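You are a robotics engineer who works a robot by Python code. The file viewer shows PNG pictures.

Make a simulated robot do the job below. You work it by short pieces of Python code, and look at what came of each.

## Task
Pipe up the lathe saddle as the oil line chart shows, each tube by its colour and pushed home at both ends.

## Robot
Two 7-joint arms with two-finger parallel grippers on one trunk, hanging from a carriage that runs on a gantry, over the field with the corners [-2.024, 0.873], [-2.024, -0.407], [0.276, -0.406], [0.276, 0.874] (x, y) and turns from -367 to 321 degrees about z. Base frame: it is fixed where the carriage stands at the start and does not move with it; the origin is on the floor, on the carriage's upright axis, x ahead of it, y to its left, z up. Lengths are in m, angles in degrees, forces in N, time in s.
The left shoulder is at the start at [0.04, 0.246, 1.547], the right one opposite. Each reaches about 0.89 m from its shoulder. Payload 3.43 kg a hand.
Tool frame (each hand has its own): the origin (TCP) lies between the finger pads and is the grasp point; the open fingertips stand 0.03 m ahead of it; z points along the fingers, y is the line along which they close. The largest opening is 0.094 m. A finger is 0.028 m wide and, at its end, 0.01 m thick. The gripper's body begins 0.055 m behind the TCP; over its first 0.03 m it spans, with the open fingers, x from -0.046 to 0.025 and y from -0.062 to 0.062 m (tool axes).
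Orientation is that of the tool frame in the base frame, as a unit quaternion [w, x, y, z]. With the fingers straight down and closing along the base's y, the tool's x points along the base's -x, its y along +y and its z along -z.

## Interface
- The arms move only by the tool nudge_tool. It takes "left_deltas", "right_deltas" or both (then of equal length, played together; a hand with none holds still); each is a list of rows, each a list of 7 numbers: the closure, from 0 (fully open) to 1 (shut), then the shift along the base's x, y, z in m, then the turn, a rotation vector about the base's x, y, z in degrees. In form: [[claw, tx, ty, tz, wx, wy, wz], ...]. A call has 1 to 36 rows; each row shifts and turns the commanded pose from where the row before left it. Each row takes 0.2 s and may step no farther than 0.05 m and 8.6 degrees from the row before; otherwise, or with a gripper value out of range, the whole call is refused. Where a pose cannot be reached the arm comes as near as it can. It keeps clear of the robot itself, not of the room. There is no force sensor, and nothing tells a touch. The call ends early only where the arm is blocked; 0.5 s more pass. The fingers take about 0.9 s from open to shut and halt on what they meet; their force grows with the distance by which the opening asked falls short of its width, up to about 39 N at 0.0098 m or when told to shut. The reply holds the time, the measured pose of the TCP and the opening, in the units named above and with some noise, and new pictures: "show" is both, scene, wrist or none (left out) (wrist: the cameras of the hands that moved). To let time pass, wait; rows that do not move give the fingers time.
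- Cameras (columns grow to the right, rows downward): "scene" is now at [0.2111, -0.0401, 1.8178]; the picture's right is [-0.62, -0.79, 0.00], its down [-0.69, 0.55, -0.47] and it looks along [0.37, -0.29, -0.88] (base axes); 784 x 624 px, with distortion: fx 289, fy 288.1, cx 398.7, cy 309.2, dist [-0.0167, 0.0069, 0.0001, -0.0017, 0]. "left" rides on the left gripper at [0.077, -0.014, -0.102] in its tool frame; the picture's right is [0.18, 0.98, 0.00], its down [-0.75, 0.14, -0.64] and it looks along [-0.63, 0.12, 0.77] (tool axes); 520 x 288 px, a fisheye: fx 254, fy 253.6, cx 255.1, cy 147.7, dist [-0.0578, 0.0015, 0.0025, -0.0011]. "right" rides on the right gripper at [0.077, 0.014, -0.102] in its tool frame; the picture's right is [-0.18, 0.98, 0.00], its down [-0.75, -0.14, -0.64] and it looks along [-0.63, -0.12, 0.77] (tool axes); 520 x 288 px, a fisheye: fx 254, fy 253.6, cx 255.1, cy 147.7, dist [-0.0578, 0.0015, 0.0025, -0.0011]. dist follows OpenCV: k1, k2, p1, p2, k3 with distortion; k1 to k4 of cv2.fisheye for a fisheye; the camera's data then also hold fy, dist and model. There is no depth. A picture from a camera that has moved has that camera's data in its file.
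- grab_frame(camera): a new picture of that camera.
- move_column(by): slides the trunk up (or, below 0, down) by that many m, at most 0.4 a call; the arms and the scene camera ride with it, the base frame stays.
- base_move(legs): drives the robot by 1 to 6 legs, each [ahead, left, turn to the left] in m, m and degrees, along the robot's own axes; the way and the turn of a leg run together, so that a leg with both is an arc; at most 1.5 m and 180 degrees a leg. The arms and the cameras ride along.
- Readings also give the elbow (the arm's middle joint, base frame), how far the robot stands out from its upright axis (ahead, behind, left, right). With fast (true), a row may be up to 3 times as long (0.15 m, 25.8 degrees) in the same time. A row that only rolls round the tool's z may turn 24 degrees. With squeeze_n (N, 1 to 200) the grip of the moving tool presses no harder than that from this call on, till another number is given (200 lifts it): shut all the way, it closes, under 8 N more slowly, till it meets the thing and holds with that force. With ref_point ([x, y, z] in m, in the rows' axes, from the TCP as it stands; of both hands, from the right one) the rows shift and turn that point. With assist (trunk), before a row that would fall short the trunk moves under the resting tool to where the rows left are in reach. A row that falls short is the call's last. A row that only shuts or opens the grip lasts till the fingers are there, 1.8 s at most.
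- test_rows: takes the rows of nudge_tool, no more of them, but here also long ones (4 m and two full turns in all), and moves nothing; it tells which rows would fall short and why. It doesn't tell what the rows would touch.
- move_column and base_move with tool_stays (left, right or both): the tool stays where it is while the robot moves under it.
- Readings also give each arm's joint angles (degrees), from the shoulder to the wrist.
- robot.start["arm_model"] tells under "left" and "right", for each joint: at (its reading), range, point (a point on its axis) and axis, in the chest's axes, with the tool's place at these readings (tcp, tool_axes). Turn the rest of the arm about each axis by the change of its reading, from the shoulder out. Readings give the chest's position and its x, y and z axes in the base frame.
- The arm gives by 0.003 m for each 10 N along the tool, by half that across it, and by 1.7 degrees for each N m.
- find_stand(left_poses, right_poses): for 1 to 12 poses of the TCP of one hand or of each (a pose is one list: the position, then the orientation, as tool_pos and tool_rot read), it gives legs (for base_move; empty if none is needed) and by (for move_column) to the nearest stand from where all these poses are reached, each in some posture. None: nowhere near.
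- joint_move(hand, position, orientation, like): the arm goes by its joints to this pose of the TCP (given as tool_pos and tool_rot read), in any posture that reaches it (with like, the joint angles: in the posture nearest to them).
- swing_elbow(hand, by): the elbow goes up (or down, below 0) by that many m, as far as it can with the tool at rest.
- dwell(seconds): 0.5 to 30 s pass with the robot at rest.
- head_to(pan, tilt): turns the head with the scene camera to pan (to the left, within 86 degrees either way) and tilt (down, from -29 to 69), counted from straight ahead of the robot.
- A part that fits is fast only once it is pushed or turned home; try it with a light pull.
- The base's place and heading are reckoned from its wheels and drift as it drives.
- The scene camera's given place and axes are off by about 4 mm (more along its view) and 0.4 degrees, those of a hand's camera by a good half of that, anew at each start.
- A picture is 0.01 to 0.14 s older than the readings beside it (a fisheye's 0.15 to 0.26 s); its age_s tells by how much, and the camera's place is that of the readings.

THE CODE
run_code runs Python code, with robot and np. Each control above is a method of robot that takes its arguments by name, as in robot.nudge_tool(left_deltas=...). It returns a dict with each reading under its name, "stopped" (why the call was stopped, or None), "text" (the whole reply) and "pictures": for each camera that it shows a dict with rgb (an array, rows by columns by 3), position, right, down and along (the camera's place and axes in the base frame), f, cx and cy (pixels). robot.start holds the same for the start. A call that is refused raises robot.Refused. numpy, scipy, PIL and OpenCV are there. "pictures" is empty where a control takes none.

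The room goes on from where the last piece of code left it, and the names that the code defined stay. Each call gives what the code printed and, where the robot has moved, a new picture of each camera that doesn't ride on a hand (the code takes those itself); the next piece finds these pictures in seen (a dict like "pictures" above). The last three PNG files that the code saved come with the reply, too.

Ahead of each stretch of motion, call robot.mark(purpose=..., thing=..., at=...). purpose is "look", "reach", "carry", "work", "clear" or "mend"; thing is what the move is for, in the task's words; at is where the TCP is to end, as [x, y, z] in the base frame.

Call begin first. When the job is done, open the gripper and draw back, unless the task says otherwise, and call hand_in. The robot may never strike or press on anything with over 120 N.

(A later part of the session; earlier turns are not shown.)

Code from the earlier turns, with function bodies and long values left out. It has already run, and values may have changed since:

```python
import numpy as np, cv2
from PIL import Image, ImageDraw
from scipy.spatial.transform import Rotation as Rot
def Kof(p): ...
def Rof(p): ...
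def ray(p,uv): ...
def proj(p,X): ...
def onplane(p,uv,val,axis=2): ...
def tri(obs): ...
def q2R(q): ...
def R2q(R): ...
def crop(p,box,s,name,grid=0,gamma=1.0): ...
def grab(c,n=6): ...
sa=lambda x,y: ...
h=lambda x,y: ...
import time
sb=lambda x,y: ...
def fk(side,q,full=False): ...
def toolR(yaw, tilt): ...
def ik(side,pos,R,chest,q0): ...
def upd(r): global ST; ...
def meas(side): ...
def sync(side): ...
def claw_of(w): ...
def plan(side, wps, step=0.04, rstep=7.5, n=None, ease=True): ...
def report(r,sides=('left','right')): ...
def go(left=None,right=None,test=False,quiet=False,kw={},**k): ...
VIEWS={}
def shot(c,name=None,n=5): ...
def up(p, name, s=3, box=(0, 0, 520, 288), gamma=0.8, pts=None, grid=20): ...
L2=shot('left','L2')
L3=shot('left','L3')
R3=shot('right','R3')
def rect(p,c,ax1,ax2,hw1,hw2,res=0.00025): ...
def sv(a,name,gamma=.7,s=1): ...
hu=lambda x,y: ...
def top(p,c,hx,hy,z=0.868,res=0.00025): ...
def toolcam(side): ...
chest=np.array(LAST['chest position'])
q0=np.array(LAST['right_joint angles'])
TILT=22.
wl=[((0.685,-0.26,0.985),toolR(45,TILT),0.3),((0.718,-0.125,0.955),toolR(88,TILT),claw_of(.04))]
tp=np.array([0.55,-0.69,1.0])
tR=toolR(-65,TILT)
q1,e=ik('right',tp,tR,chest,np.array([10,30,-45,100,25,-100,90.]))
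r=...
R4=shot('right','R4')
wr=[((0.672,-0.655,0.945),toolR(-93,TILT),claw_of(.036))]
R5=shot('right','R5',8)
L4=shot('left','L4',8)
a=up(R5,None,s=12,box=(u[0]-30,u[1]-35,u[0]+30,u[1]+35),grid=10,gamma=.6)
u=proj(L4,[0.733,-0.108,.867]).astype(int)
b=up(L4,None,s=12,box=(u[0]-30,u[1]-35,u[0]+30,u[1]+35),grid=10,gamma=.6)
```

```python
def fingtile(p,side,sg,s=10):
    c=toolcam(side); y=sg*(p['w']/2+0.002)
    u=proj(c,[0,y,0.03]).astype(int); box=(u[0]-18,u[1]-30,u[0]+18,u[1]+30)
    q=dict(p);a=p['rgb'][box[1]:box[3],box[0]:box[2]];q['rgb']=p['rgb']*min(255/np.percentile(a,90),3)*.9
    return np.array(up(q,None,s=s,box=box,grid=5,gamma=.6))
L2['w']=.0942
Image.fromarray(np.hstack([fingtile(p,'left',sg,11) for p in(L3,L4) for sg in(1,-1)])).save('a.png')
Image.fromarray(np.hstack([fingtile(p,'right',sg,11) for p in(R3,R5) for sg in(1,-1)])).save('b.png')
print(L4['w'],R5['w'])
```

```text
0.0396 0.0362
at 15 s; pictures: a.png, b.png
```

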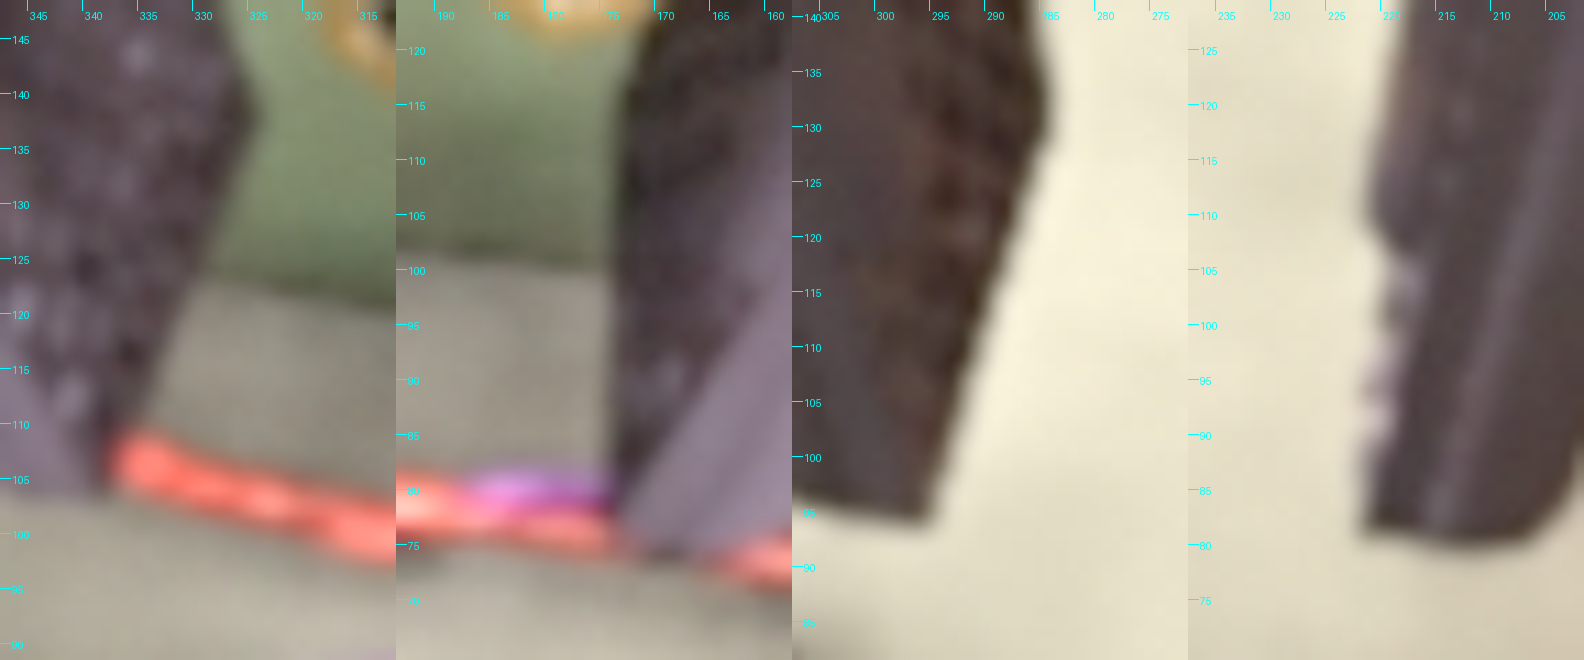

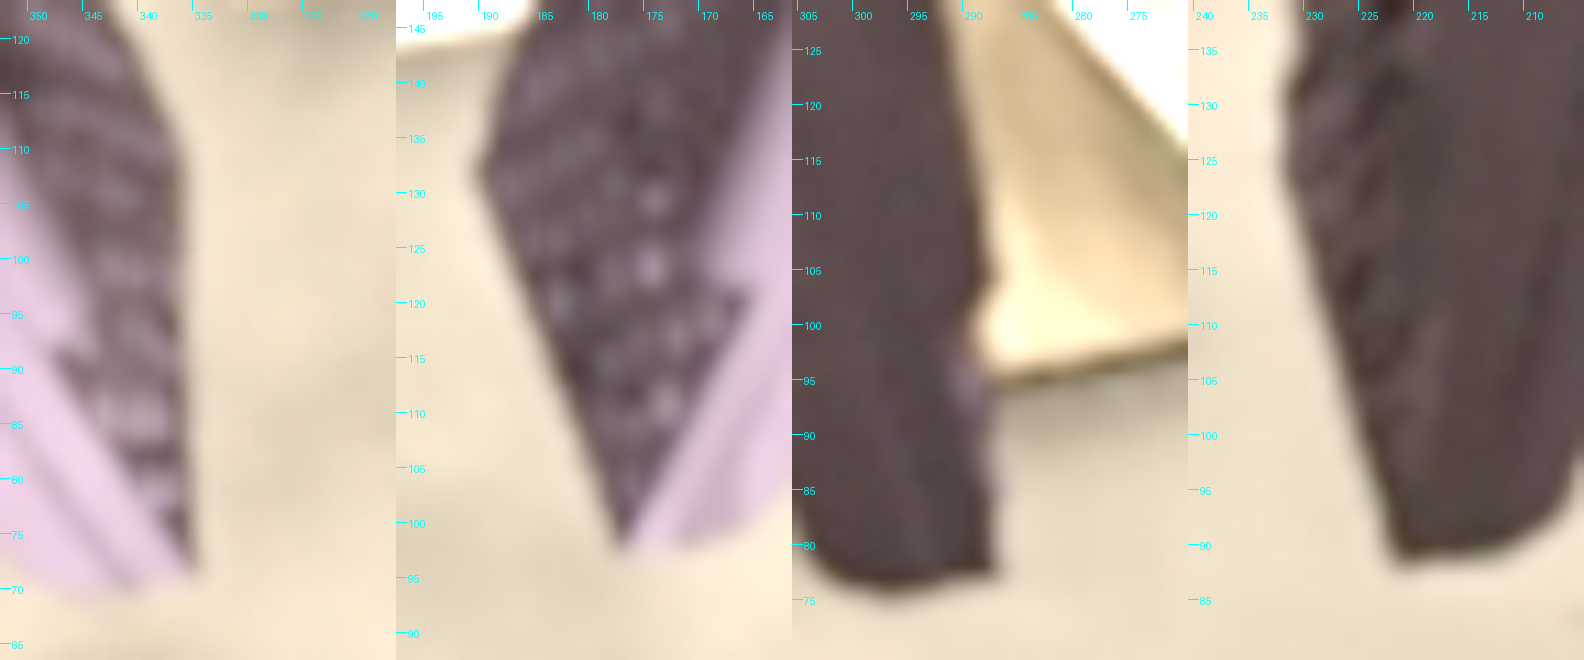

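```python
lib4=r'''
from scipy.optimize import least_squares, minimize
from scipy.ndimage import gaussian_filter
NOM={}
for sd,sg in(('left',-1),('right',1)):
    ps=[v for v in VIEWS.values() if v.get('cam')==sd]
    Mm=np.mean([Rof(p)@p['tool'][1] for p in ps],0);U,S_,Vt=np.linalg.svd(Mm)
    NOM[sd]=(np.array([0.0773,sg*0.0142,-0.1024]),U@Vt)
CAL={'left':np.zeros(6),'right':np.zeros(6)}
def toolpose(p):
    # best tool pose for a picture: mean of the tool reading and the one implied by the camera reading
    t0,M0=NOM[p['cam']]; Rc=Rof(p).T@M0; tc=p['position']-Rc@t0
    t,R=p['tool']; Rm=Rot.from_matrix(np.array([R,Rc])).mean().as_matrix()
    return (t+tc)/2,Rm
def camof(p,pose=None,cal=None):
    t,R=pose if pose is not None else p.get('tp') or toolpose(p)
    c=CAL[p['cam']] if cal is None else cal; t0,M0=NOM[p['cam']]
    M=M0@Rot.from_rotvec(c[3:]).as_matrix().T@R.T
    q=dict(p);q.update(position=t+R@(t0+c[:3]),right=M[0],down=M[1],along=M[2]);return q
EYE=(np.zeros(3),np.eye(3))
def findport(p,X,search=0.004,res=0.0004):
    # centre of point symmetry of the brass ring and hole, in the face plane
    H=0.009+search; a=rect(p,X,(0,-1,0),(0,0,-1),H,H,res); n=a.shape[0]//2; k=int(0.009/res); m=int(search/res)-1
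    a=a-gaussian_filter(a,(0.005/res,0.005/res,0)); yy,xx=np.mgrid[-k:k+1,-k:k+1]; rr=np.hypot(xx,yy)*res
    br=np.exp(-((rr-0.0068)/0.0014)**2); br-=br.mean(); dk=-np.exp(-(rr/0.002)**2)+0.45*np.exp(-((rr-0.004)/0.0012)**2); dk-=dk.mean()
    g=a.sum(2).astype(np.float32); c=(a[...,0]-a[...,2]).astype(np.float32)
    s=cv2.matchTemplate(c,br.astype(np.float32),cv2.TM_CCOEFF_NORMED)+cv2.matchTemplate(g,dk.astype(np.float32),cv2.TM_CCOEFF_NORMED)
    i,j=np.unravel_index(np.argmax(s[1:-1,1:-1]),(s.shape[0]-2,s.shape[1]-2));i+=1;j+=1
    di=0.5*(s[i-1,j]-s[i+1,j])/(s[i-1,j]-2*s[i,j]+s[i+1,j]);dj=0.5*(s[i,j-1]-s[i,j+1])/(s[i,j-1]-2*s[i,j]+s[i,j+1])
    Y=np.array(X)+np.array([0,-(-H+(j+dj+k)*res),-(-H+(i+di+k)*res)])
    return Y,proj(p,Y),float(s[i,j])
G=np.array([0.794,-0.4182,0.8965,0.052,0.794,-0.4188,1.0485,0.04,0.,0.792,-0.066,0.896])
def port(n,G_=None):
    g=G if G_ is None else G_
    if n=='P': return g[9:12].copy()
    i=int(n[1])
    if n[0]=='S': d=(3.5-i)*g[3]; return np.array([g[0]-g[8]*d,g[1]+d,g[2]])
    d=(4-i)*g[7]; return np.array([g[4]-g[8]*d,g[5]+d,g[6]])
'''
exec(lib4); open('lib4.py','w').write(lib4)
FO=[('left',.0942,1,1,(337.8,103.0)),('left',.0942,1,-1,(324.0,138.0)),('left',.0942,-1,1,(174.2,74.8)),('left',.0942,-1,-1,(173.3,114.5)),
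('left',.0396,1,1,(294.7,93.7)),('left',.0396,1,-1,(283.7,131.0)),('left',.0396,-1,1,(221.7,80.8)),
('right',.0941,1,1,(334.8,71.0)),('right',.0941,1,-1,(335.5,110.3)),('right',.0941,-1,1,(177.3,97.2)),('right',.0941,-1,-1,(190.3,131.8)),
('right',.0362,1,1,(286.7,76.8)),('right',.0362,-1,1,(221.7,88.0)),('right',.0362,-1,-1,(232.0,124.5))]
vis={'L1':['M2','M3','M4','M5','M7','M8'],'L2':['S%d'%i for i in range(8)]+['M2','M3','M4','M5','P'],'L3':['S2','S3','S4','S5','S7','P'],'R3':['S4','S5','M5','M6','M7'],'R4':['S7'],'R1':['S5','S4','M6','M5','M4'],'L4':['P']}
PO=[];tiles=[]
for vn,ns in vis.items():
    p=camof(VIEWS[vn])
    for n in ns:
        Y,uv,s=findport(p,port(n),search=0.008);print(vn,n,np.round((Y-port(n))*1000,1),np.round(uv,1),round(s,2))
        PO.append((vn,n,uv,s)); t=rect(p,Y,(0,-1,0),(0,0,-1),.014,.014,.0002);t[69:72,69:72]=(0,255,255);tiles.append(t)
while len(tiles)%10: tiles.append(tiles[0]*0)
sv(np.vstack([np.hstack(tiles[i:i+10]) for i in range(0,len(tiles),10)]),'a.png')
```

```text
L1 M2 [ 0.  -0.4  0.4] [293.9 106.3] 0.93
L1 M3 [ 0.  -0.1  0.9] [258.2 100.4] 1.0
L1 M4 [ 0.  -0.3  1.1] [220.9  94.8] 1.01
L1 M5 [0.  0.3 1.7] [184.8  90.3] 0.81
L1 M7 [0.  0.3 1.7] [119.9  83.9] 0.97
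L1 M8 [0.  0.7 2.2] [93.  82.3] 0.71
L2 S0 [ 0.   0.2 -1.5] [366.5  93.8] 1.1
L2 S1 [ 0.   0.7 -1.9] [338.1  86. ] 1.22
L2 S2 [ 0.   0.3 -2.3] [305.6  78.3] 1.14
L2 S3 [ 0.   0.3 -2.5] [270.3  71.2] 1.31
L2 S4 [ 0.   0.5 -2.3] [233.7  65.3] 1.31
L2 S5 [ 0.  -0.2 -2.4] [196.7  60.5] 1.21
L2 S6 [ 0.  -0.6 -2.4] [161.8  57.3] 1.27
L2 S7 [ 0.  -1.3 -2.4] [130.   55.5] 1.06
L2 M2 [ 0.   1.3 -0.8] [312.7 179.4] 1.38
L2 M3 [ 0.   1.1 -0.8] [278.1 175.4] 1.35
L2 M4 [ 0.   0.7 -0.6] [240.9 170.8] 1.45
L2 M5 [ 0.   0.5 -0.5] [203.2 165.6] 1.39
L2 P [ 0.  -6.   5.4] [434.3 117.3] 0.17
L3 S2 [ 0.   2.1 -1.3] [311.3 146.9] 1.22
L3 S3 [ 0.   1.4 -0.9] [268.3 140.7] 1.42
L3 S4 [ 0.   0.8 -1. ] [222.5 134.1] 1.48
L3 S5 [ 0.   0.1 -1. ] [177.3 127.7] 1.42
L3 S7 [ 0.  -0.9 -0.9] [100.3 117.6] 1.13
L3 P [ 0.  -7.5  6.3] [448.7 172.1] 0.29
R3 S4 [ 0.  -2.5 -4.1] [448.1 167.9] 0.13
R3 S5 [ 0.  -1.7 -3.3] [432.3 172.3] 0.24
R3 M5 [ 0.   4.4 -5.3] [474.3 221.6] 0.49
R3 M6 [ 0.   3.9 -5.3] [461.4 227.5] 0.49
R3 M7 [ 0.   3.8 -5.6] [446.9 233.4] 0.53
R4 S7 [0.  4.  3.9] [480.7  39.3] 0.35
R1 S5 [ 0.  -3.9  9.2] [414.3 144. ] 0.18
R1 S4 [  0.   -3.1 -26.4] [424.1 132.4] 0.15
R1 M6 [ 0.   4.1 -7. ] [440.9 185.1] 0.47
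R1 M5 [ 0.  -8.7  0.5] [451.1 185.1] 0.23
R1 M4 [ 0.   4.8 -5.9] [465.4 178. ] 0.45
L4 P [ 0.  11.6  3.5] [163.5 113.7] 0.34
at 15 s; pictures: a.png
```

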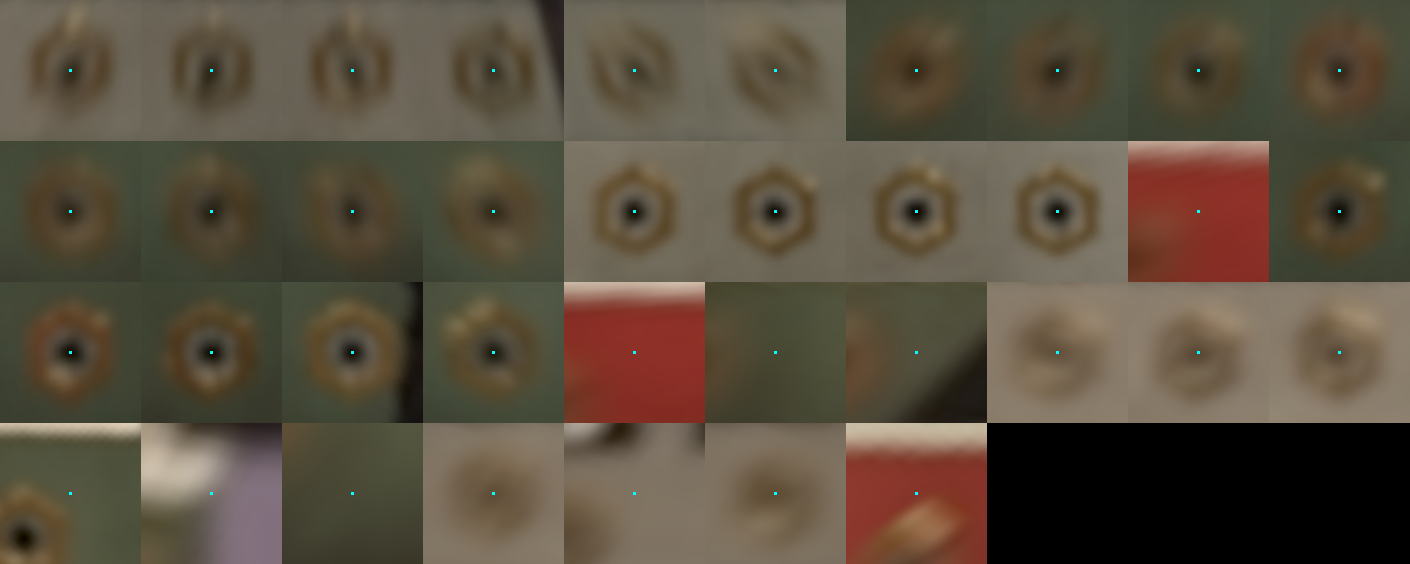

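```python
OBS=[(vn,n,np.array(uv),0.35 if s>1 else 0.5) for vn,n,uv,s in PO if s>0.44]
OBS+=[('R4','S7',np.array(hu(116,774)),.5),('R3','S5',np.array(hu(247,351)),.7),('R3','S4',np.array(hu(200,363)),.7),('R3','S3',np.array(hu(160,375)),.7),
('L2','P',np.array(hu(247,516)),.6),('L3','P',np.array(hu(198,358)),.6),('L4','P',np.array(hu(1056,558)),.7),
('R1','c0',np.array(h(957,278)),.6),('R3','c0',np.array([331.5,123.5]),.5),('R4','c0',np.array(hu(569,703)),.7),('R5','c0',np.array(hu(788,551)),.7),
('R4','c1',np.array(hu(277,598)),.7),('R5','c1',np.array(hu(252,631)),.7),('L3','c1',np.array(hu(1394,525)),.7),('L2','c1',np.array(hu(1317,664)),.7)]
FREE={'c0':np.array([.666,-.746,.865]),'c1':np.array([.857,-.748,.865])}
def BA(verbose=True):
    global G,FP
    vn=sorted(set(o[0] for o in OBS)); fn=sorted(FREE); base={v:toolpose(VIEWS[v]) for v in vn}
    def unpack(x):
        cal={'left':x[:6],'right':x[6:12]}; g=x[12:24]; fp=x[24:27]; fr={n:x[27+3*i:30+3*i] for i,n in enumerate(fn)}; o=27+3*len(fn)
        dv={v:x[o+6*i:o+6*i+6] for i,v in enumerate(vn)}; return cal,g,fp,fr,dv
    def f(x,show=False):
        cal,g,fp,fr,dv=unpack(x); R_=[]
        cams={v:camof(VIEWS[v],(base[v][0]+dv[v][:3],Rot.from_rotvec(dv[v][3:]).as_matrix()@base[v][1]),cal[VIEWS[v]['cam']]) for v in vn}
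        for v,n,uv,s in OBS:
            e=proj(cams[v],fr[n] if n in fr else port(n,g))-uv;R_.append(e/s)
            if show and np.abs(e).max()>2*s: print(' big',v,n,np.round(e,1))
        fc={s:camof(L3 if s=='left' else R3,EYE,cal[s]) for s in cal}
        for s,w,sy,sx,uv in FO:
            e=proj(fc[s],[sx*fp[0],sy*(w/2+fp[1]),fp[2]])-uv;R_.append(e/.5)
            if show and np.abs(e).max()>.8: print(' fing',s,w,sy,sx,np.round(e,1))
        for s in cal: R_+=[cal[s][:3]/.002,cal[s][3:]/np.radians(.25)]
        R_.append((fp-[.014,.001,.03])/[.0005,.002,.0005])
        for v in vn: R_+=[dv[v][:3]/.0005,dv[v][3:]/np.radians(.08)]
        R_.append([g[8]/.01,(g[0]-g[4])/.002,(g[1]-g[5])/.001])
        return np.concatenate(R_)
    x0=np.r_[CAL['left'],CAL['right'],G,.014,.002,.03,np.concatenate([FREE[n] for n in fn]),np.zeros(6*len(vn))]
    s=least_squares(f,x0,loss='soft_l1',f_scale=2,x_scale=.001)
    cal,g,FP,fr,dv=unpack(s.x); CAL.update({k:v.copy() for k,v in cal.items()});G=g.copy();FREE.update(fr)
    for v in vn: VIEWS[v]['tp']=(base[v][0]+dv[v][:3],Rot.from_rotvec(dv[v][3:]).as_matrix()@base[v][1])
    sd=np.sqrt(np.diag(np.linalg.inv(s.jac.T@s.jac)))
    if verbose:
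        f(s.x,True);print('cost',2*s.cost,len(s.fun)-len(x0))
        for i,k in enumerate(cal): print(k,np.round(cal[k][:3]*1000,2),np.round(np.degrees(cal[k][3:]),2),'sd',np.round(sd[6*i:6*i+3]*1000,2))
        print('G',G,'\nsd',sd[12:24],'\nFP',FP,fr)
        for v in vn[-12:]: print(v,np.round(dv[v][:3]*1000,2),np.round(np.degrees(dv[v][3:]),2))
G[9:12]=[.794,-.06,.893]
BA()
```

```text
big R4 c0 [0.2 1.6]
cost 76.07104611243236 99
left [-4.35 -0.36  5.36] [-0.31  0.53 -0.23] sd [0.65 0.37 0.71]
right [-2.53 -1.3  -0.33] [ 0.19 -0.1   0.07] sd [0.49 0.41 0.75]
G [ 0.7889 -0.4165  0.8965  0.0504  0.7965 -0.4168  1.0423  0.04    0.0019  0.7838 -0.0701  0.8966] 
sd [0.0012 0.0005 0.0012 0.0002 0.0008 0.0005 0.0008 0.0002 0.003  0.0016 0.0036 0.0025] 
FP [0.0135 0.001  0.0301] {'c0': array([ 0.657 , -0.7349,  0.8612]), 'c1': array([ 0.855 , -0.7392,  0.8563])}
L1 [-0.12  0.51 -0.01] [ 0.04  0.01 -0.02]
L2 [-0.17 -0.   -0.89] [0.02 0.07 0.03]
L3 [ 0.24 -0.07  0.42] [ 0.01 -0.02 -0.02]
L4 [0.05 0.07 0.11] [ 0. -0.  0.]
R1 [-0.13  0.05  0.01] [0.   0.01 0.03]
R3 [-0.18  0.12 -0.26] [-0.03  0.04  0.03]
R4 [ 0.32 -1.23  0.68] [-0.06 -0.07 -0.06]
R5 [ 0.    0.16 -0.14] [ 0.01 -0.01 -0.01]
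at 15 s; pictures: none, as the robot has not moved
```

```python
ALL=list(OBS); FR0=dict(FREE)
import inspect
OBS=[o for o in ALL if o[0][0]=='L' and o[1][0]!='c']; FREE={'c0':FR0['c0']}; OBS+=[o for o in ALL if o[1]=='c0']
BA()
for v,n,uv,s in ALL:
    p=camof(VIEWS[v]); X=FR0[n] if n[0]=='c' else port(n)
    if v[0]=='R' or n in('P','c1'): print(v,n,np.round(proj(p,X)-uv,1),np.round(uv))
pts=[proj(camof(R4),port('S7')+d) for d in ([0,0,0],[0,0,.02],[0,0,.045],[0,-.024,.02],[0,-.024,.045],[0,-.036,-.036],[0,-.036,.058])]
up(R4,'a.png',s=8,box=(420,0,520,120),pts=pts,grid=10)
```

```text
big R4 c0 [0.2 2.3]
cost 46.13513096222158 76
left [-3.21 -0.13  4.62] [-0.17  0.26 -0.22] sd [0.68 0.41 0.85]
right [-1.94 -1.76 -1.55] [ 0.03 -0.08 -0.04] sd [0.64 0.57 0.87]
G [ 0.7938 -0.4169  0.8939  0.0515  0.7956 -0.4171  1.0447  0.0398  0.0033  0.7849 -0.0685  0.8959] 
sd [0.0016 0.0006 0.0014 0.0003 0.001  0.0005 0.0009 0.0002 0.0033 0.0017 0.0037 0.0026] 
FP [0.0136 0.0012 0.03  ] {'c0': array([ 0.6572, -0.7336,  0.8616])}
L1 [-0.29  0.55 -0.06] [ 0.05  0.02 -0.02]
L2 [-0.09 -0.1   0.04] [-0.    0.02  0.05]
L3 [ 0.26 -0.47 -0.09] [ 0.01 -0.   -0.04]
L4 [0.11 0.04 0.11] [ 0.   -0.01 -0.  ]
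R1 [-0.01 -0.05 -0.01] [-0.01  0.   -0.  ]
R3 [-0.09  0.12 -0.04] [0.01 0.01 0.01]
R4 [ 0.19 -0.36  0.4 ] [-0.03 -0.03 -0.01]
R5 [-0.09  0.28 -0.34] [ 0.02  0.   -0.  ]
R3 M5 [-0.4  0. ] [474. 222.]
R3 M6 [-0.3 -0. ] [461. 228.]
R3 M7 [-0.2  0.1] [447. 233.]
R1 M6 [0.2 0.5] [441. 185.]
R1 M4 [-0.2  0.1] [465. 178.]
R4 S7 [-3.4  4.2] [481.  30.]
R3 S5 [-3.2  0.4] [437. 170.]
R3 S4 [-3.   0.2] [453. 166.]
R3 S3 [-2.2  0.3] [466. 162.]
L2 P [ 0.1 -1.1] [437. 116.]
L3 P [-0.1  0.4] [454. 168.]
L4 P [-0.2  0.2] [168. 102.]
R1 c0 [-0.8 -0.1] [319.  92.]
R3 c0 [-0.6 -0.4] [332. 124.]
R4 c0 [-0.6  2.8] [330.  53.]
R5 c0 [-0.3 -0.4] [257. 104.]
R4 c1 [-0.7  1.6] [427.  88.]
R5 c1 [-0.8  0.6] [436.  77.]
L3 c1 [ 1.4 -1.2] [ 55. 112.]
L2 c1 [ 1.4 -2.2] [80. 66.]
at 15 s; pictures: a.png
```

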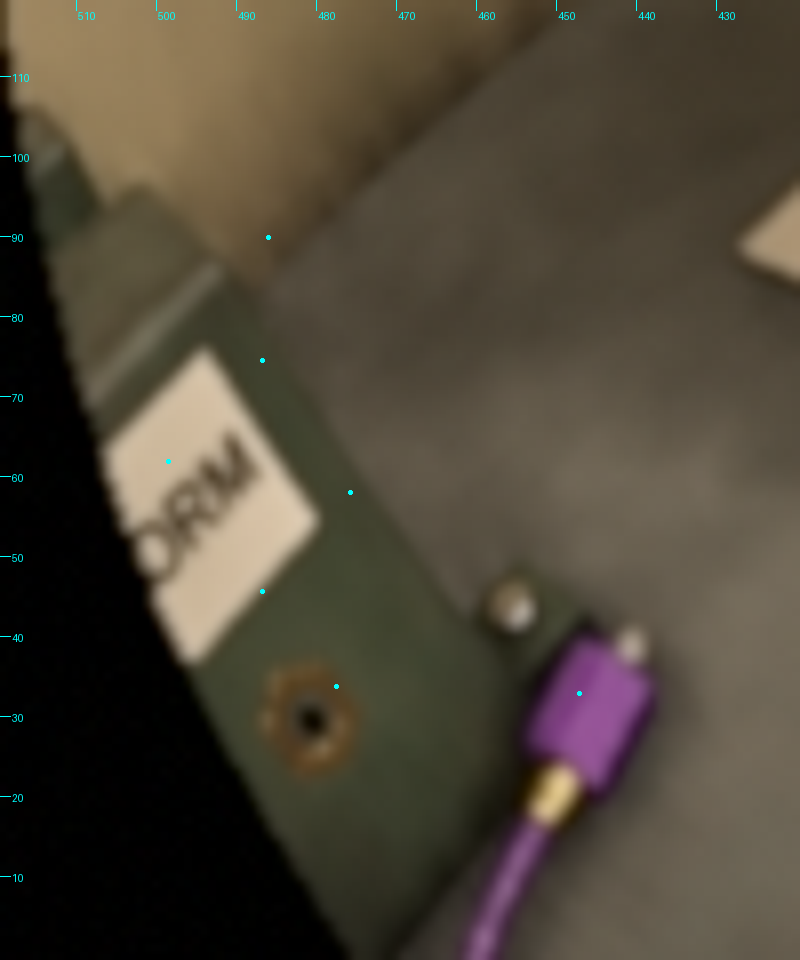

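```python
OBS=list(ALL);FREE=dict(FR0)
def BA(verbose=True):
    global G,FP
    vn=sorted(set(o[0] for o in OBS)); fn=sorted(FREE); base={v:toolpose(VIEWS[v]) for v in vn}
    byv={v:[o for o in OBS if o[0]==v] for v in vn}
    def unpack(x):
        cal={'left':x[:6],'right':x[6:12]}; g=x[12:24]; fp=x[24:27]; fr={n:x[27+3*i:30+3*i] for i,n in enumerate(fn)}; o=27+3*len(fn)
        dv={v:x[o+6*i:o+6*i+6] for i,v in enumerate(vn)}; return cal,g,fp,fr,dv
    def f(x,show=False):
        cal,g,fp,fr,dv=unpack(x); R_=[]
        for v in vn:
            c=camof(VIEWS[v],(base[v][0]+dv[v][:3],Rot.from_rotvec(dv[v][3:]).as_matrix()@base[v][1]),cal[VIEWS[v]['cam']])
            e=proj(c,[fr[o[1]] if o[1] in fr else port(o[1],g) for o in byv[v]])-np.array([o[2] for o in byv[v]]); s=np.array([o[3] for o in byv[v]])
            R_.append((e/s[:,None]).ravel())
            if show:
                for o,ee in zip(byv[v],e):
                    if np.abs(ee).max()>2*o[3]: print(' big',v,o[1],np.round(ee,1))
        for s in cal:
            F=[o for o in FO if o[0]==s]; e=proj(camof(L3 if s=='left' else R3,EYE,cal[s]),[[sx*fp[0],sy*(w/2+fp[1]),fp[2]] for _,w,sy,sx,uv in F])-np.array([o[4] for o in F]);R_.append(e.ravel()/.5)
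            if show: print(' fing',s,np.round(np.abs(e).max(),1))
            R_+=[NOM[s][1]@cal[s][:3]/[.002,.002,.004],cal[s][3:]/np.radians(.25)]
        R_.append((fp-[.014,.001,.03])/[.0005,.002,.0005])
        for v in vn: R_+=[dv[v][:3]/.0005,dv[v][3:]/np.radians(.08)]
        R_.append([g[8]/.01,(g[3]-.05)/.0005,(g[7]-.04)/.0002,(g[1]-g[5])/.001])
        return np.concatenate(R_)
    x0=np.r_[CAL['left'],CAL['right'],G,.014,.002,.03,np.concatenate([FREE[n] for n in fn]),np.zeros(6*len(vn))]
    s=least_squares(f,x0,loss='soft_l1',f_scale=2,x_scale=.001,max_nfev=15)
    cal,g,FP,fr,dv=unpack(s.x); CAL.update({k:v.copy() for k,v in cal.items()});G=g.copy();FREE.update(fr)
    for v in vn: VIEWS[v]['tp']=(base[v][0]+dv[v][:3],Rot.from_rotvec(dv[v][3:]).as_matrix()@base[v][1])
    sd=np.sqrt(np.diag(np.linalg.inv(s.jac.T@s.jac)))
    if verbose:
        f(s.x,True);print('cost',round(2*s.cost),len(s.fun)-len(x0))
        for i,k in enumerate(cal): print(k,np.round(cal[k][:3]*1000,2),np.round(np.degrees(cal[k][3:]),2),'sd',np.round(sd[6*i:6*i+3]*1000,2))
        print('G',G,'\nsd',sd[12:24],'\nFP',FP,{k:v for k,v in fr.items() if k[0]=='c'})
        print({v:list(np.round(dv[v][:3]*1000,1)) for v in vn if np.abs(dv[v][:3]).max()>.0008})
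BA()
lib5=r'''
# plug frame: origin at the body's centre, +x toward the pin.  dims: corner radius, length, ferrule length, r0, r1, pin length, pin r
DIM=np.array([0.0081,0.024,0.011,0.0048,0.003,0.009,0.002])
def plugR(yaw,pitch=0,roll=0): return Rot.from_euler('ZYX',[yaw,-pitch,roll],degrees=True).as_matrix()
def ring(x,r,n,ph=0): a=np.arange(n)*2*np.pi/n+ph; return np.c_[np.full(n,x),r*np.cos(a),r*np.sin(a)]
def plugfaces(c,R,cam,D):
    o=R.T@(cam['position']-c); hl=D[1]/2; parts=[]
    def prism(x0,r0,x1,r1,n,lab):
        a=ring(x0,r0,n);b=ring(x1,r1,n);F=[]
        for i in range(n):
            j=(i+1)%n;q=np.array([a[i],a[j],b[j],b[i]]);nn=np.cross(q[1]-q[0],q[3]-q[0])
            if nn@(o-q[0])>0: F.append((q,lab(i)))
        if o[0]<x0: F.append((a,lab(-1)))
        if o[0]>x1: F.append((b,lab(-2)))
        return F
    pin=prism(hl,D[6],hl+D[5],D[6]*.9,8,lambda i:8)
    body=prism(-hl,D[0],hl,D[0],6,lambda i:i+1 if i>=0 else 7)
    fer=prism(-hl-D[2],D[4],-hl,D[3],12,lambda i:10+i if i>=0 else 9)
    tub=prism(-hl-D[2]-0.006,.0021,-hl-D[2],.0021,8,lambda i:22)
    if o[0]<-hl: F=pin+body+fer+tub
    elif o[0]>hl: F=tub+fer+body+pin
    else: F=tub+fer+pin+body
    V=proj(cam,np.vstack([q for q,l in F])@R.T+c);out=[];k=0
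    for q,l in F: out.append((V[k:k+len(q)],l));k+=len(q)
    return out
SS=6
class Patch:
    def __init__(s,cam,c,R,mask=None,sig=0.85,mar=4):
        s.cam=cam;V=np.vstack([q for q,l in plugfaces(c,R,cam,DIM)])
        lo=np.maximum(np.floor(V.min(0)-mar-1).astype(int),0);hi=np.minimum(np.ceil(V.max(0)+mar+1).astype(int),[cam['rgb'].shape[1],cam['rgb'].shape[0]])
        s.lo,s.hi=lo,hi;s.sig=sig;s.I=(np.clip(cam['rgb'][lo[1]:hi[1],lo[0]:hi[0]],0,255)/255.);h_,w_=s.I.shape[:2];s.h,s.w=h_,w_
        m=np.zeros((h_,w_),np.uint8)
        for q,l in plugfaces(c,R,cam,DIM):
            if l!=22: cv2.fillConvexPoly(m,np.round((q-lo)*16).astype(np.int32),1,shift=4)
        m=cv2.dilate(m,cv2.getStructuringElement(cv2.MORPH_ELLIPSE,(2*mar+1,2*mar+1)))>0
        if mask is not None: m&=mask[lo[1]:hi[1],lo[0]:hi[0]]
        s.m=m;yy,xx=np.nonzero(m);sp=max(5,np.sqrt(m.sum())/5)
        gx,gy=np.meshgrid(np.arange(0,w_+sp,sp),np.arange(0,h_+sp,sp))
        B=np.exp(-((xx[:,None]-gx.ravel())**2+(yy[:,None]-gy.ravel())**2)/(2*(sp*.7)**2));B=B[:,B.max(0)>.5];s.B=B/B.sum(1,keepdims=True)
        s.y=s.I[m]
    def res(s,c,R,D,img=False):
        lab=np.zeros((s.h*SS,s.w*SS),np.uint8);F=plugfaces(c,R,s.cam,D)
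        for q,l in F: cv2.fillConvexPoly(lab,np.round(((q-s.lo+.5)*SS-.5)*16).astype(np.int32),int(l),shift=4)
        ls=[0]+sorted(set(l for q,l in F));C=[]
        for l in ls:
            a=cv2.resize((lab==l).astype(np.float32),(s.w,s.h),interpolation=cv2.INTER_AREA);C.append(cv2.GaussianBlur(a,(0,0),s.sig)[s.m])
        C=np.array(C).T;A=np.c_[C[:,1:],s.B*C[:,:1]];n1=len(ls)-1
        # ridge: background knots toward their mean, faces toward the mean of their part
        Lm=np.zeros((A.shape[1],)*2);grp=[[i for i,l in enumerate(ls[1:]) if l<=7],[i for i,l in enumerate(ls[1:]) if 9<=l<22],list(range(n1,A.shape[1]))]
        for g,wt in zip(grp,(.03,.05,.1)):
            if g: Lm[np.ix_(g,g)]+=wt*(np.eye(len(g))-1/len(g))
        k=np.linalg.solve(A.T@A+Lm+1e-4*np.eye(len(Lm)),A.T@s.y);e=A@k-s.y
        if img: o=s.I.copy();o[s.m]=A@k;return o
        el=e.mean(1,keepdims=True);e=np.c_[el*1.2,(e-el)*1.5]/(s.y.mean()+.1)
        return (e/np.sqrt(1+np.abs(e)/.06)).ravel()
def gn(f,x0,h,prior=None,it=10):
    x=np.array(x0,float);h=np.array(h,float)
    def F(x):
        r=f(x)/0.03
        return r if prior is None else np.r_[r,(x-prior[0])/prior[1]*3]
    r=F(x)
    for k in range(it):
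        J=np.array([(F(x+np.eye(len(x))[i]*h[i])-F(x-np.eye(len(x))[i]*h[i]))/2 for i in range(len(x))]).T
        d=-np.linalg.solve(J.T@J+1e-3*np.eye(len(x)),J.T@r);d/=max(1,np.abs(d).max()/6);best=None
        for a in(2,1,.4):
            r2=F(x+a*d*h)
            if r2@r2<r@r and(best is None or r2@r2<best[1]@best[1]): best=(a,r2)
        if best is None: break
        x=x+best[0]*d*h;r=best[1]
        if np.abs(best[0]*d).max()<.1: break
    return x,float(r@r/len(r))
def overlay(cam,c,R,s=8,half=32,flip=True,extra=None):
    u=np.round(proj(cam,c)).astype(int);box=(u[0]-half,u[1]-half,u[0]+half,u[1]+half)
    im=Image.fromarray((255*(np.clip(cam['rgb'],0,255)/255.)**.6).astype(np.uint8)).crop(box).resize((2*half*s,)*2,Image.BICUBIC);d=ImageDraw.Draw(im)
    T=lambda q:[tuple(v) for v in (np.array(q).reshape(-1,2)-box[:2]+.5)*s]
    for q,l in plugfaces(c,R,cam,DIM):
        if l<=7 or l==9: d.line(T(q)+T(q)[:1],fill=(0,255,255))
    for x,y in T(proj(cam,c+R@[DIM[1]/2+DIM[5],0,0]))+(T(proj(cam,extra)) if extra is not None else []): d.ellipse([x-2,y-2,x+2,y+2],fill=(255,0,255))
    return np.array(im.rotate(180) if flip else im)
'''
exec(lib5); open('lib5.py','w').write(lib5)
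print(onplane(camof(R5),(260.5,38),.867),onplane(camof(L4),(239,47),.867))
```

```text
big R4 c0 [0.1 1.7]
 fing left 0.6
 fing right 0.7
cost 59 100
left [-4.62 -0.29  5.6 ] [-0.3   0.58 -0.22] sd [0.64 0.37 0.71]
right [-2.78 -1.41 -0.09] [ 0.16 -0.05  0.06] sd [0.5  0.41 0.78]
G [ 0.7878 -0.4167  0.897   0.0502  0.7968 -0.4168  1.0417  0.04    0.002   0.7837 -0.0703  0.8965] 
sd [0.0012 0.0005 0.0011 0.0002 0.0008 0.0005 0.0008 0.0001 0.0029 0.0016 0.0035 0.0025] 
FP [0.0134 0.0009 0.0302] {'c0': array([ 0.657 , -0.7348,  0.8609]), 'c1': array([ 0.8543, -0.7385,  0.8566])}
{'L2': [np.float64(-0.3), np.float64(-0.0), np.float64(-1.0)], 'R4': [np.float64(0.3), np.float64(-1.0), np.float64(0.7)]}
[ 0.6773 -0.656   0.867 ] [ 0.7324 -0.1091  0.867 ]
at 15 s; pictures: none, as the robot has not moved
```

```python
t0=time.time()
cR=onplane(camof(R5),(260.5,38),.867);cL=onplane(camof(L4),(239,47),.867)
sets={'gR':(cR,-94.,['R5','R4','L3']),'gL':(cL,92.,['L4','L2','L1']),'oR':(onplane(camof(R3),(341,47.7),.868),-85.,['R5','R4','R3']),'bR':(onplane(camof(R3),(274,21),.867),-90.,['R5','R4','R3']),'rR':(onplane(camof(L3),(123.5,68.5),.867),-96.,['L3','L2','L1'])}
tiles=[];PL={}
for k,(c,yaw,vs) in sets.items():
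    x=np.r_[c,yaw,0,0]
    # per view: fit on the plane first, then triangulate
    obs=[]
    for v in vs:
        cam=camof(VIEWS[v]);xx=x.copy()
        for rep in range(2):
            P_=Patch(cam,xx[:3],plugR(*xx[3:]),mar=5-rep)
            y,e=gn(lambda y:P_.res(np.r_[y[:2],xx[2]],plugR(y[2],0,y[3]),DIM),[xx[0],xx[1],xx[3],xx[5]],[.0004,.0004,1.5,4],it=8);xx[[0,1,3,5]]=y
        print(k,v,xx,round(e,2));obs.append((cam,proj(cam,xx[:3])));tiles.append(overlay(cam,xx[:3],plugR(*xx[3:]),s=6,half=26));PL[k,v]=xx
    print('  tri',tri(obs))
Image.fromarray(np.vstack([np.hstack(tiles[i::3]) for i in range(3)])).save('a.png');print(time.time()-t0)
```

```text
gR R5 [  0.6773  -0.6591   0.867  -96.0554   0.       3.6316] 2.06
gR R4 [  0.6757  -0.66     0.867  -91.3872   0.      12.3545] 1.78
gR L3 [  0.6764  -0.6587   0.867  -97.7623   0.      -1.2628] 1.05
  tri (array([ 0.6772, -0.6605,  0.8654]), [array([0.1, 0.1]), array([0.2, 0.1]), array([ 0. , -0.3])])
gL L4 [ 0.7337 -0.1085  0.867  83.464   0.     -0.1648] 1.78
gL L2 [ 0.7345 -0.1102  0.867  83.2803  0.     -1.2487] 0.76
gL L1 [ 0.7333 -0.1101  0.867  83.2206  0.     -1.44  ] 0.71
  tri (array([ 0.7335, -0.1107,  0.8683]), [array([ 0.2, -1.2]), array([0.4, 0.1]), array([0. , 0.3])])
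oR R5 [  0.5301  -0.7127   0.868  -86.6231   0.      45.9427] 1.57
oR R4 [  0.5244  -0.7158   0.868  -85.2717   0.       0.7306] 1.44
oR R3 [  0.5262  -0.7201   0.868  -85.4383   0.      -2.5702] 1.11
  tri (array([ 0.5258, -0.7184,  0.8641]), [array([0.6, 0.5]), array([1.3, 0.2]), array([ 0.3, -1.2])])
bR R5 [  0.483   -0.7951   0.867  -95.2498   0.      50.4591] 0.81
bR R4 [  0.4753  -0.8006   0.867  -90.89     0.      -1.5769] 1.1
bR R3 [  0.4787  -0.805    0.867  -91.6333   0.       4.2274] 1.53
  tri (array([ 0.4768, -0.804 ,  0.8634]), [array([0.5, 0.8]), array([ 1.8, -0.2]), array([ 0.4, -2. ])])
rR L3 [  0.7333  -0.5545   0.867  -96.0197   0.       1.3593] 1.69
rR L2 [  0.7332  -0.5552   0.867  -96.8608   0.      -8.9818] 1.25
rR L1 [  0.7329  -0.5558   0.867  -96.4123   0.      10.2927] 1.19
  tri (array([ 0.7331, -0.5551,  0.8672]), [array([-0.6, -0. ]), array([-0.,  0.]), array([0.3, 0.1])])
3.5107038021087646
at 15 s; pictures: a.png
```

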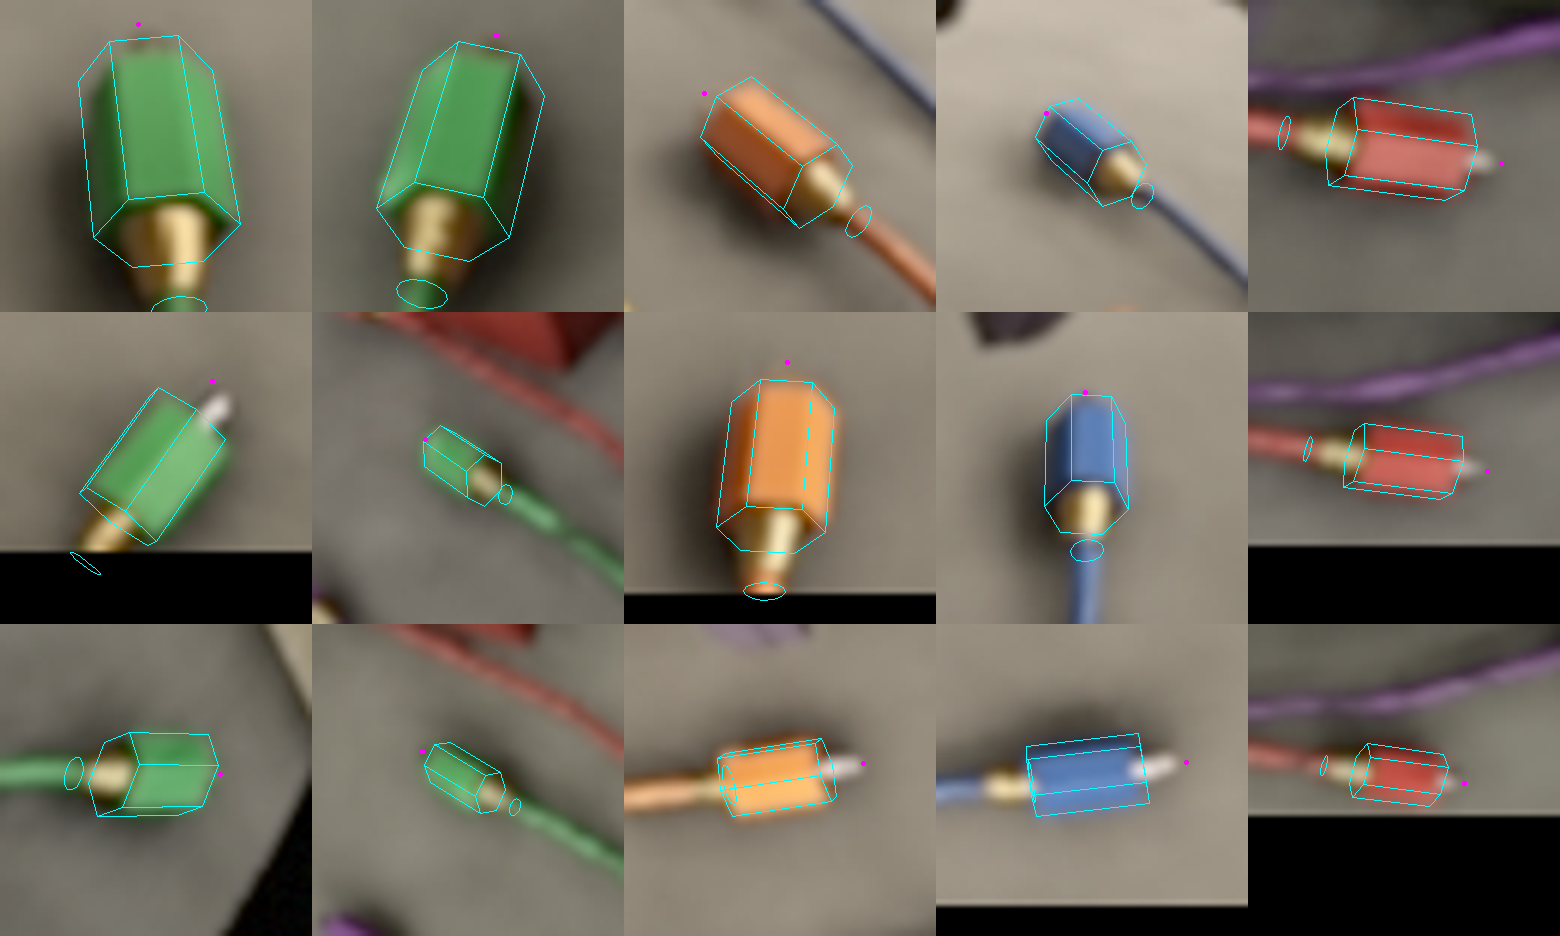

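```python
lib5=lib5.replace("s.I=(np.clip(cam['rgb'][lo[1]:hi[1],lo[0]:hi[0]],0,255)/255.)","s.I=(np.clip(cam['rgb'][lo[1]:hi[1],lo[0]:hi[0]],0,255)/255.)**GAM")
lib5=lib5.replace("e=A@k-s.y\n","e=np.maximum(A@k,1e-4)**(1/GAM)-s.y**(1/GAM)\n").replace("(s.y.mean()+.1)","(s.y.mean()**(1/GAM)+.1)").replace("SS=6","SS=6;GAM=2.0")
exec(lib5)
use=[('gR','R5'),('gL','L4'),('rR','L3'),('oR','R4'),('bR','R4'),('bR','R3'),('gR','L3'),('rR','L2')]
for GAM,sig in ((1.,.85),(2.,.85),(2.,1.1),(2.,.65)):
    D=np.array([0.0076,0.0225,0.009,0.0048,0.003,0.008,0.002]);DIM=D;X={k:PL[k].copy() for k in use}
    for k in X: X[k][2]=.866;X[k][5]=0
    for rep in range(3):
        Ps={}
        for k in use:
            xx=X[k];P_=Patch(camof(VIEWS[k[1]]),xx[:3],plugR(*xx[3:]),mar=4,sig=sig);Ps[k]=P_
            y,e=gn(lambda y:P_.res(np.r_[y[:2],xx[2]],plugR(y[2]),D),xx[[0,1,3]],[.0004,.0004,1.5],it=5);xx[[0,1,3]]=y
        D,e=gn(lambda d:np.concatenate([Ps[k].res(X[k][:3],plugR(*X[k][3:]),d) for k in use]),D,[.0003,.0006,.0006,.0004,.0004,.0007,.0003],it=4);DIM=D
    print(GAM,sig,np.round(D*1000,2),e,[np.round(X[k][3],1) for k in use])
```

```text
1.0 0.85 [ 7.53 21.84 10.28  4.65  2.73  7.66  1.66] 0.8978067248296286 [np.float64(-96.4), np.float64(83.5), np.float64(-96.3), np.float64(-85.4), np.float64(-90.4), np.float64(-91.5), np.float64(-98.0), np.float64(-96.0)]
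2.0 0.85 [ 7.59 21.28  9.79  3.91  2.35  7.57  1.05] 0.9287347098738247 [np.float64(-96.5), np.float64(83.8), np.float64(-96.5), np.float64(-85.3), np.float64(-89.9), np.float64(-91.1), np.float64(-97.7), np.float64(-96.0)]
2.0 1.1 [ 7.58 21.38  9.77  3.98  2.95  7.53  0.2 ] 0.9326356590037332 [np.float64(-95.3), np.float64(84.2), np.float64(-96.7), np.float64(-85.0), np.float64(-90.3), np.float64(-91.4), np.float64(-97.2), np.float64(-96.1)]
2.0 0.65 [ 7.56 21.33  9.8   4.05  2.37  7.51  1.67] 1.0533926761783101 [np.float64(-96.3), np.float64(83.7), np.float64(-96.4), np.float64(-85.4), np.float64(-89.8), np.float64(-91.1), np.float64(-98.0), np.float64(-96.1)]
at 15 s; pictures: none, as the robot has not moved
```

```python
GAM=1.0;lib5=lib5.replace("GAM=2.0","GAM=1.0").replace("DIM=np.array([0.0081,0.024,0.011,0.0048,0.003,0.009,0.002])","DIM=np.array([0.0075,0.022,0.010,0.0046,0.0027,0.008,0.0019])");exec(lib5);open('lib5.py','w').write(lib5)
ZP=0.866
def fitflat(cam,c,yaw,mask=None,wide=True,roll=0.,z=None):
    xx=np.r_[c[:2],ZP if z is None else z,yaw,0,roll]
    for rep in range(3 if wide else 2):
        P_=Patch(cam,xx[:3],plugR(*xx[3:]),mask=mask,mar=(7 if wide else 4) if rep==0 else 4)
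        hh=np.array([.0004,.0004,1.5])*(2 if rep==0 and wide else 1)
        y,e=gn(lambda y:P_.res(np.r_[y[:2],xx[2]],plugR(y[2],0,roll),DIM),xx[[0,1,3]],hh,it=8);xx[[0,1,3]]=y
    return xx,e
more={'gR':(PL['gR','R5'][:3],-96,['R5','L3']),'gL':(PL['gL','L4'][:3],83.5,['L4','L2','L1','L3']),'oR':(np.array([.5258,-.7184,.866]),-85.5,['R5','R4','R3','R1']),'bR':(np.array([.4768,-.804,.866]),-91,['R5','R4','R3','R1']),'rR':(PL['rR','L3'][:3],-96,['L3','L2','L1']),
'pL':(onplane(camof(L4),hu(597,628),ZP),75,['L4','L2','L1','L3']),'pR':(onplane(camof(R4),hu(221,771),ZP),-75,['R4','L3','L2','L1']),'kR':(onplane(camof(R5),hu(1285,707),ZP),-90,['R5','R3','R1']),'yR':(onplane(camof(R5),hu(1084,609),ZP),-86,['R5','R1'])}
OBS=list(ALL);tiles=[]
for k,(c,yaw,vs) in more.items():
    obs=[]
    for v in vs:
        cam=camof(VIEWS[v]);xx,e=fitflat(cam,c,yaw);PL[k,v]=xx;uv=proj(cam,xx[:3]);obs.append((cam,uv));OBS.append((v,'z'+k,uv,.5));tiles.append(overlay(cam,xx[:3],plugR(*xx[3:]),s=4,half=24))
    X,er=tri(obs);FREE['z'+k]=X;print(k,X,[np.round(PL[k,v][3]) for v in vs],np.abs(er).max())
while len(tiles)%8: tiles.append(tiles[0]*0)
Image.fromarray(np.vstack([np.hstack(tiles[i:i+8]) for i in range(0,len(tiles),8)])).save('a.png')
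BA();print({k:v for k,v in FREE.items()})
```

```text
gR [ 0.677  -0.6591  0.8662] [np.float64(-96.0), np.float64(-98.0)] 0.3
gL [ 0.7338 -0.1094  0.8661] [np.float64(83.0), np.float64(84.0), np.float64(84.0), np.float64(86.0)] 1.0
oR [ 0.5262 -0.7188  0.8634] [np.float64(-83.0), np.float64(-85.0), np.float64(-85.0), np.float64(-86.0)] 1.8
bR [ 0.4772 -0.8039  0.8631] [np.float64(-92.0), np.float64(-91.0), np.float64(-92.0), np.float64(-91.0)] 2.2
rR [ 0.733  -0.555   0.8674] [np.float64(-96.0), np.float64(-96.0), np.float64(-96.0)] 0.6
pL [ 0.663  -0.0938  0.8664] [np.float64(85.0), np.float64(86.0), np.float64(84.0), np.float64(86.0)] 0.4
pR [ 0.7781 -0.6308  0.865 ] [np.float64(-76.0), np.float64(-76.0), np.float64(-75.0), np.float64(-73.0)] 0.5
kR [ 0.5526 -0.6184  0.864 ] [np.float64(-93.0), np.float64(-94.0), np.float64(-93.0)] 1.0
yR [ 0.5843 -0.6773  0.8629] [np.float64(-87.0), np.float64(-89.0)] 0.4
 big R4 c0 [-0.7  1.5]
 fing left 0.6
 fing right 0.7
cost 83 133
left [-4.27 -0.51  5.69] [-0.35  0.46 -0.28] sd [0.53 0.32 0.58]
right [-2.86 -1.81 -0.04] [ 0.01 -0.03  0.02] sd [0.44 0.34 0.72]
G [ 0.7872 -0.4164  0.8981  0.0501  0.7969 -0.4164  1.042   0.04    0.0029  0.7833 -0.0707  0.8972] 
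sd [0.001  0.0004 0.001  0.0002 0.0006 0.0004 0.0007 0.0001 0.0027 0.0015 0.0033 0.0023] 
FP [0.0135 0.0009 0.0303] {'c0': array([ 0.6572, -0.7341,  0.8612]), 'c1': array([ 0.8529, -0.7364,  0.8586])}
{'L2': [np.float64(-0.4), np.float64(0.0), np.float64(-0.9)], 'L3': [np.float64(0.1), np.float64(-0.0), np.float64(1.0)], 'R4': [np.float64(1.6), np.float64(-1.0), np.float64(0.2)]}
{'c0': array([ 0.6572, -0.7341,  0.8612]), 'c1': array([ 0.8529, -0.7364,  0.8586]), 'zgR': array([ 0.6771, -0.6587,  0.8669]), 'zgL': array([ 0.7338, -0.1088,  0.8663]), 'zoR': array([ 0.5265, -0.7183,  0.8634]), 'zbR': array([ 0.4776, -0.8035,  0.8627]), 'zrR': array([ 0.7339, -0.5549,  0.867 ]), 'zpL': array([ 0.6629, -0.0935,  0.8665]), 'zpR': array([ 0.7786, -0.6303,  0.8655]), 'zkR': array([ 0.5523, -0.6179,  0.8645]), 'zyR': array([ 0.5845, -0.6768,  0.8635])}
at 15 s; pictures: a.png
```

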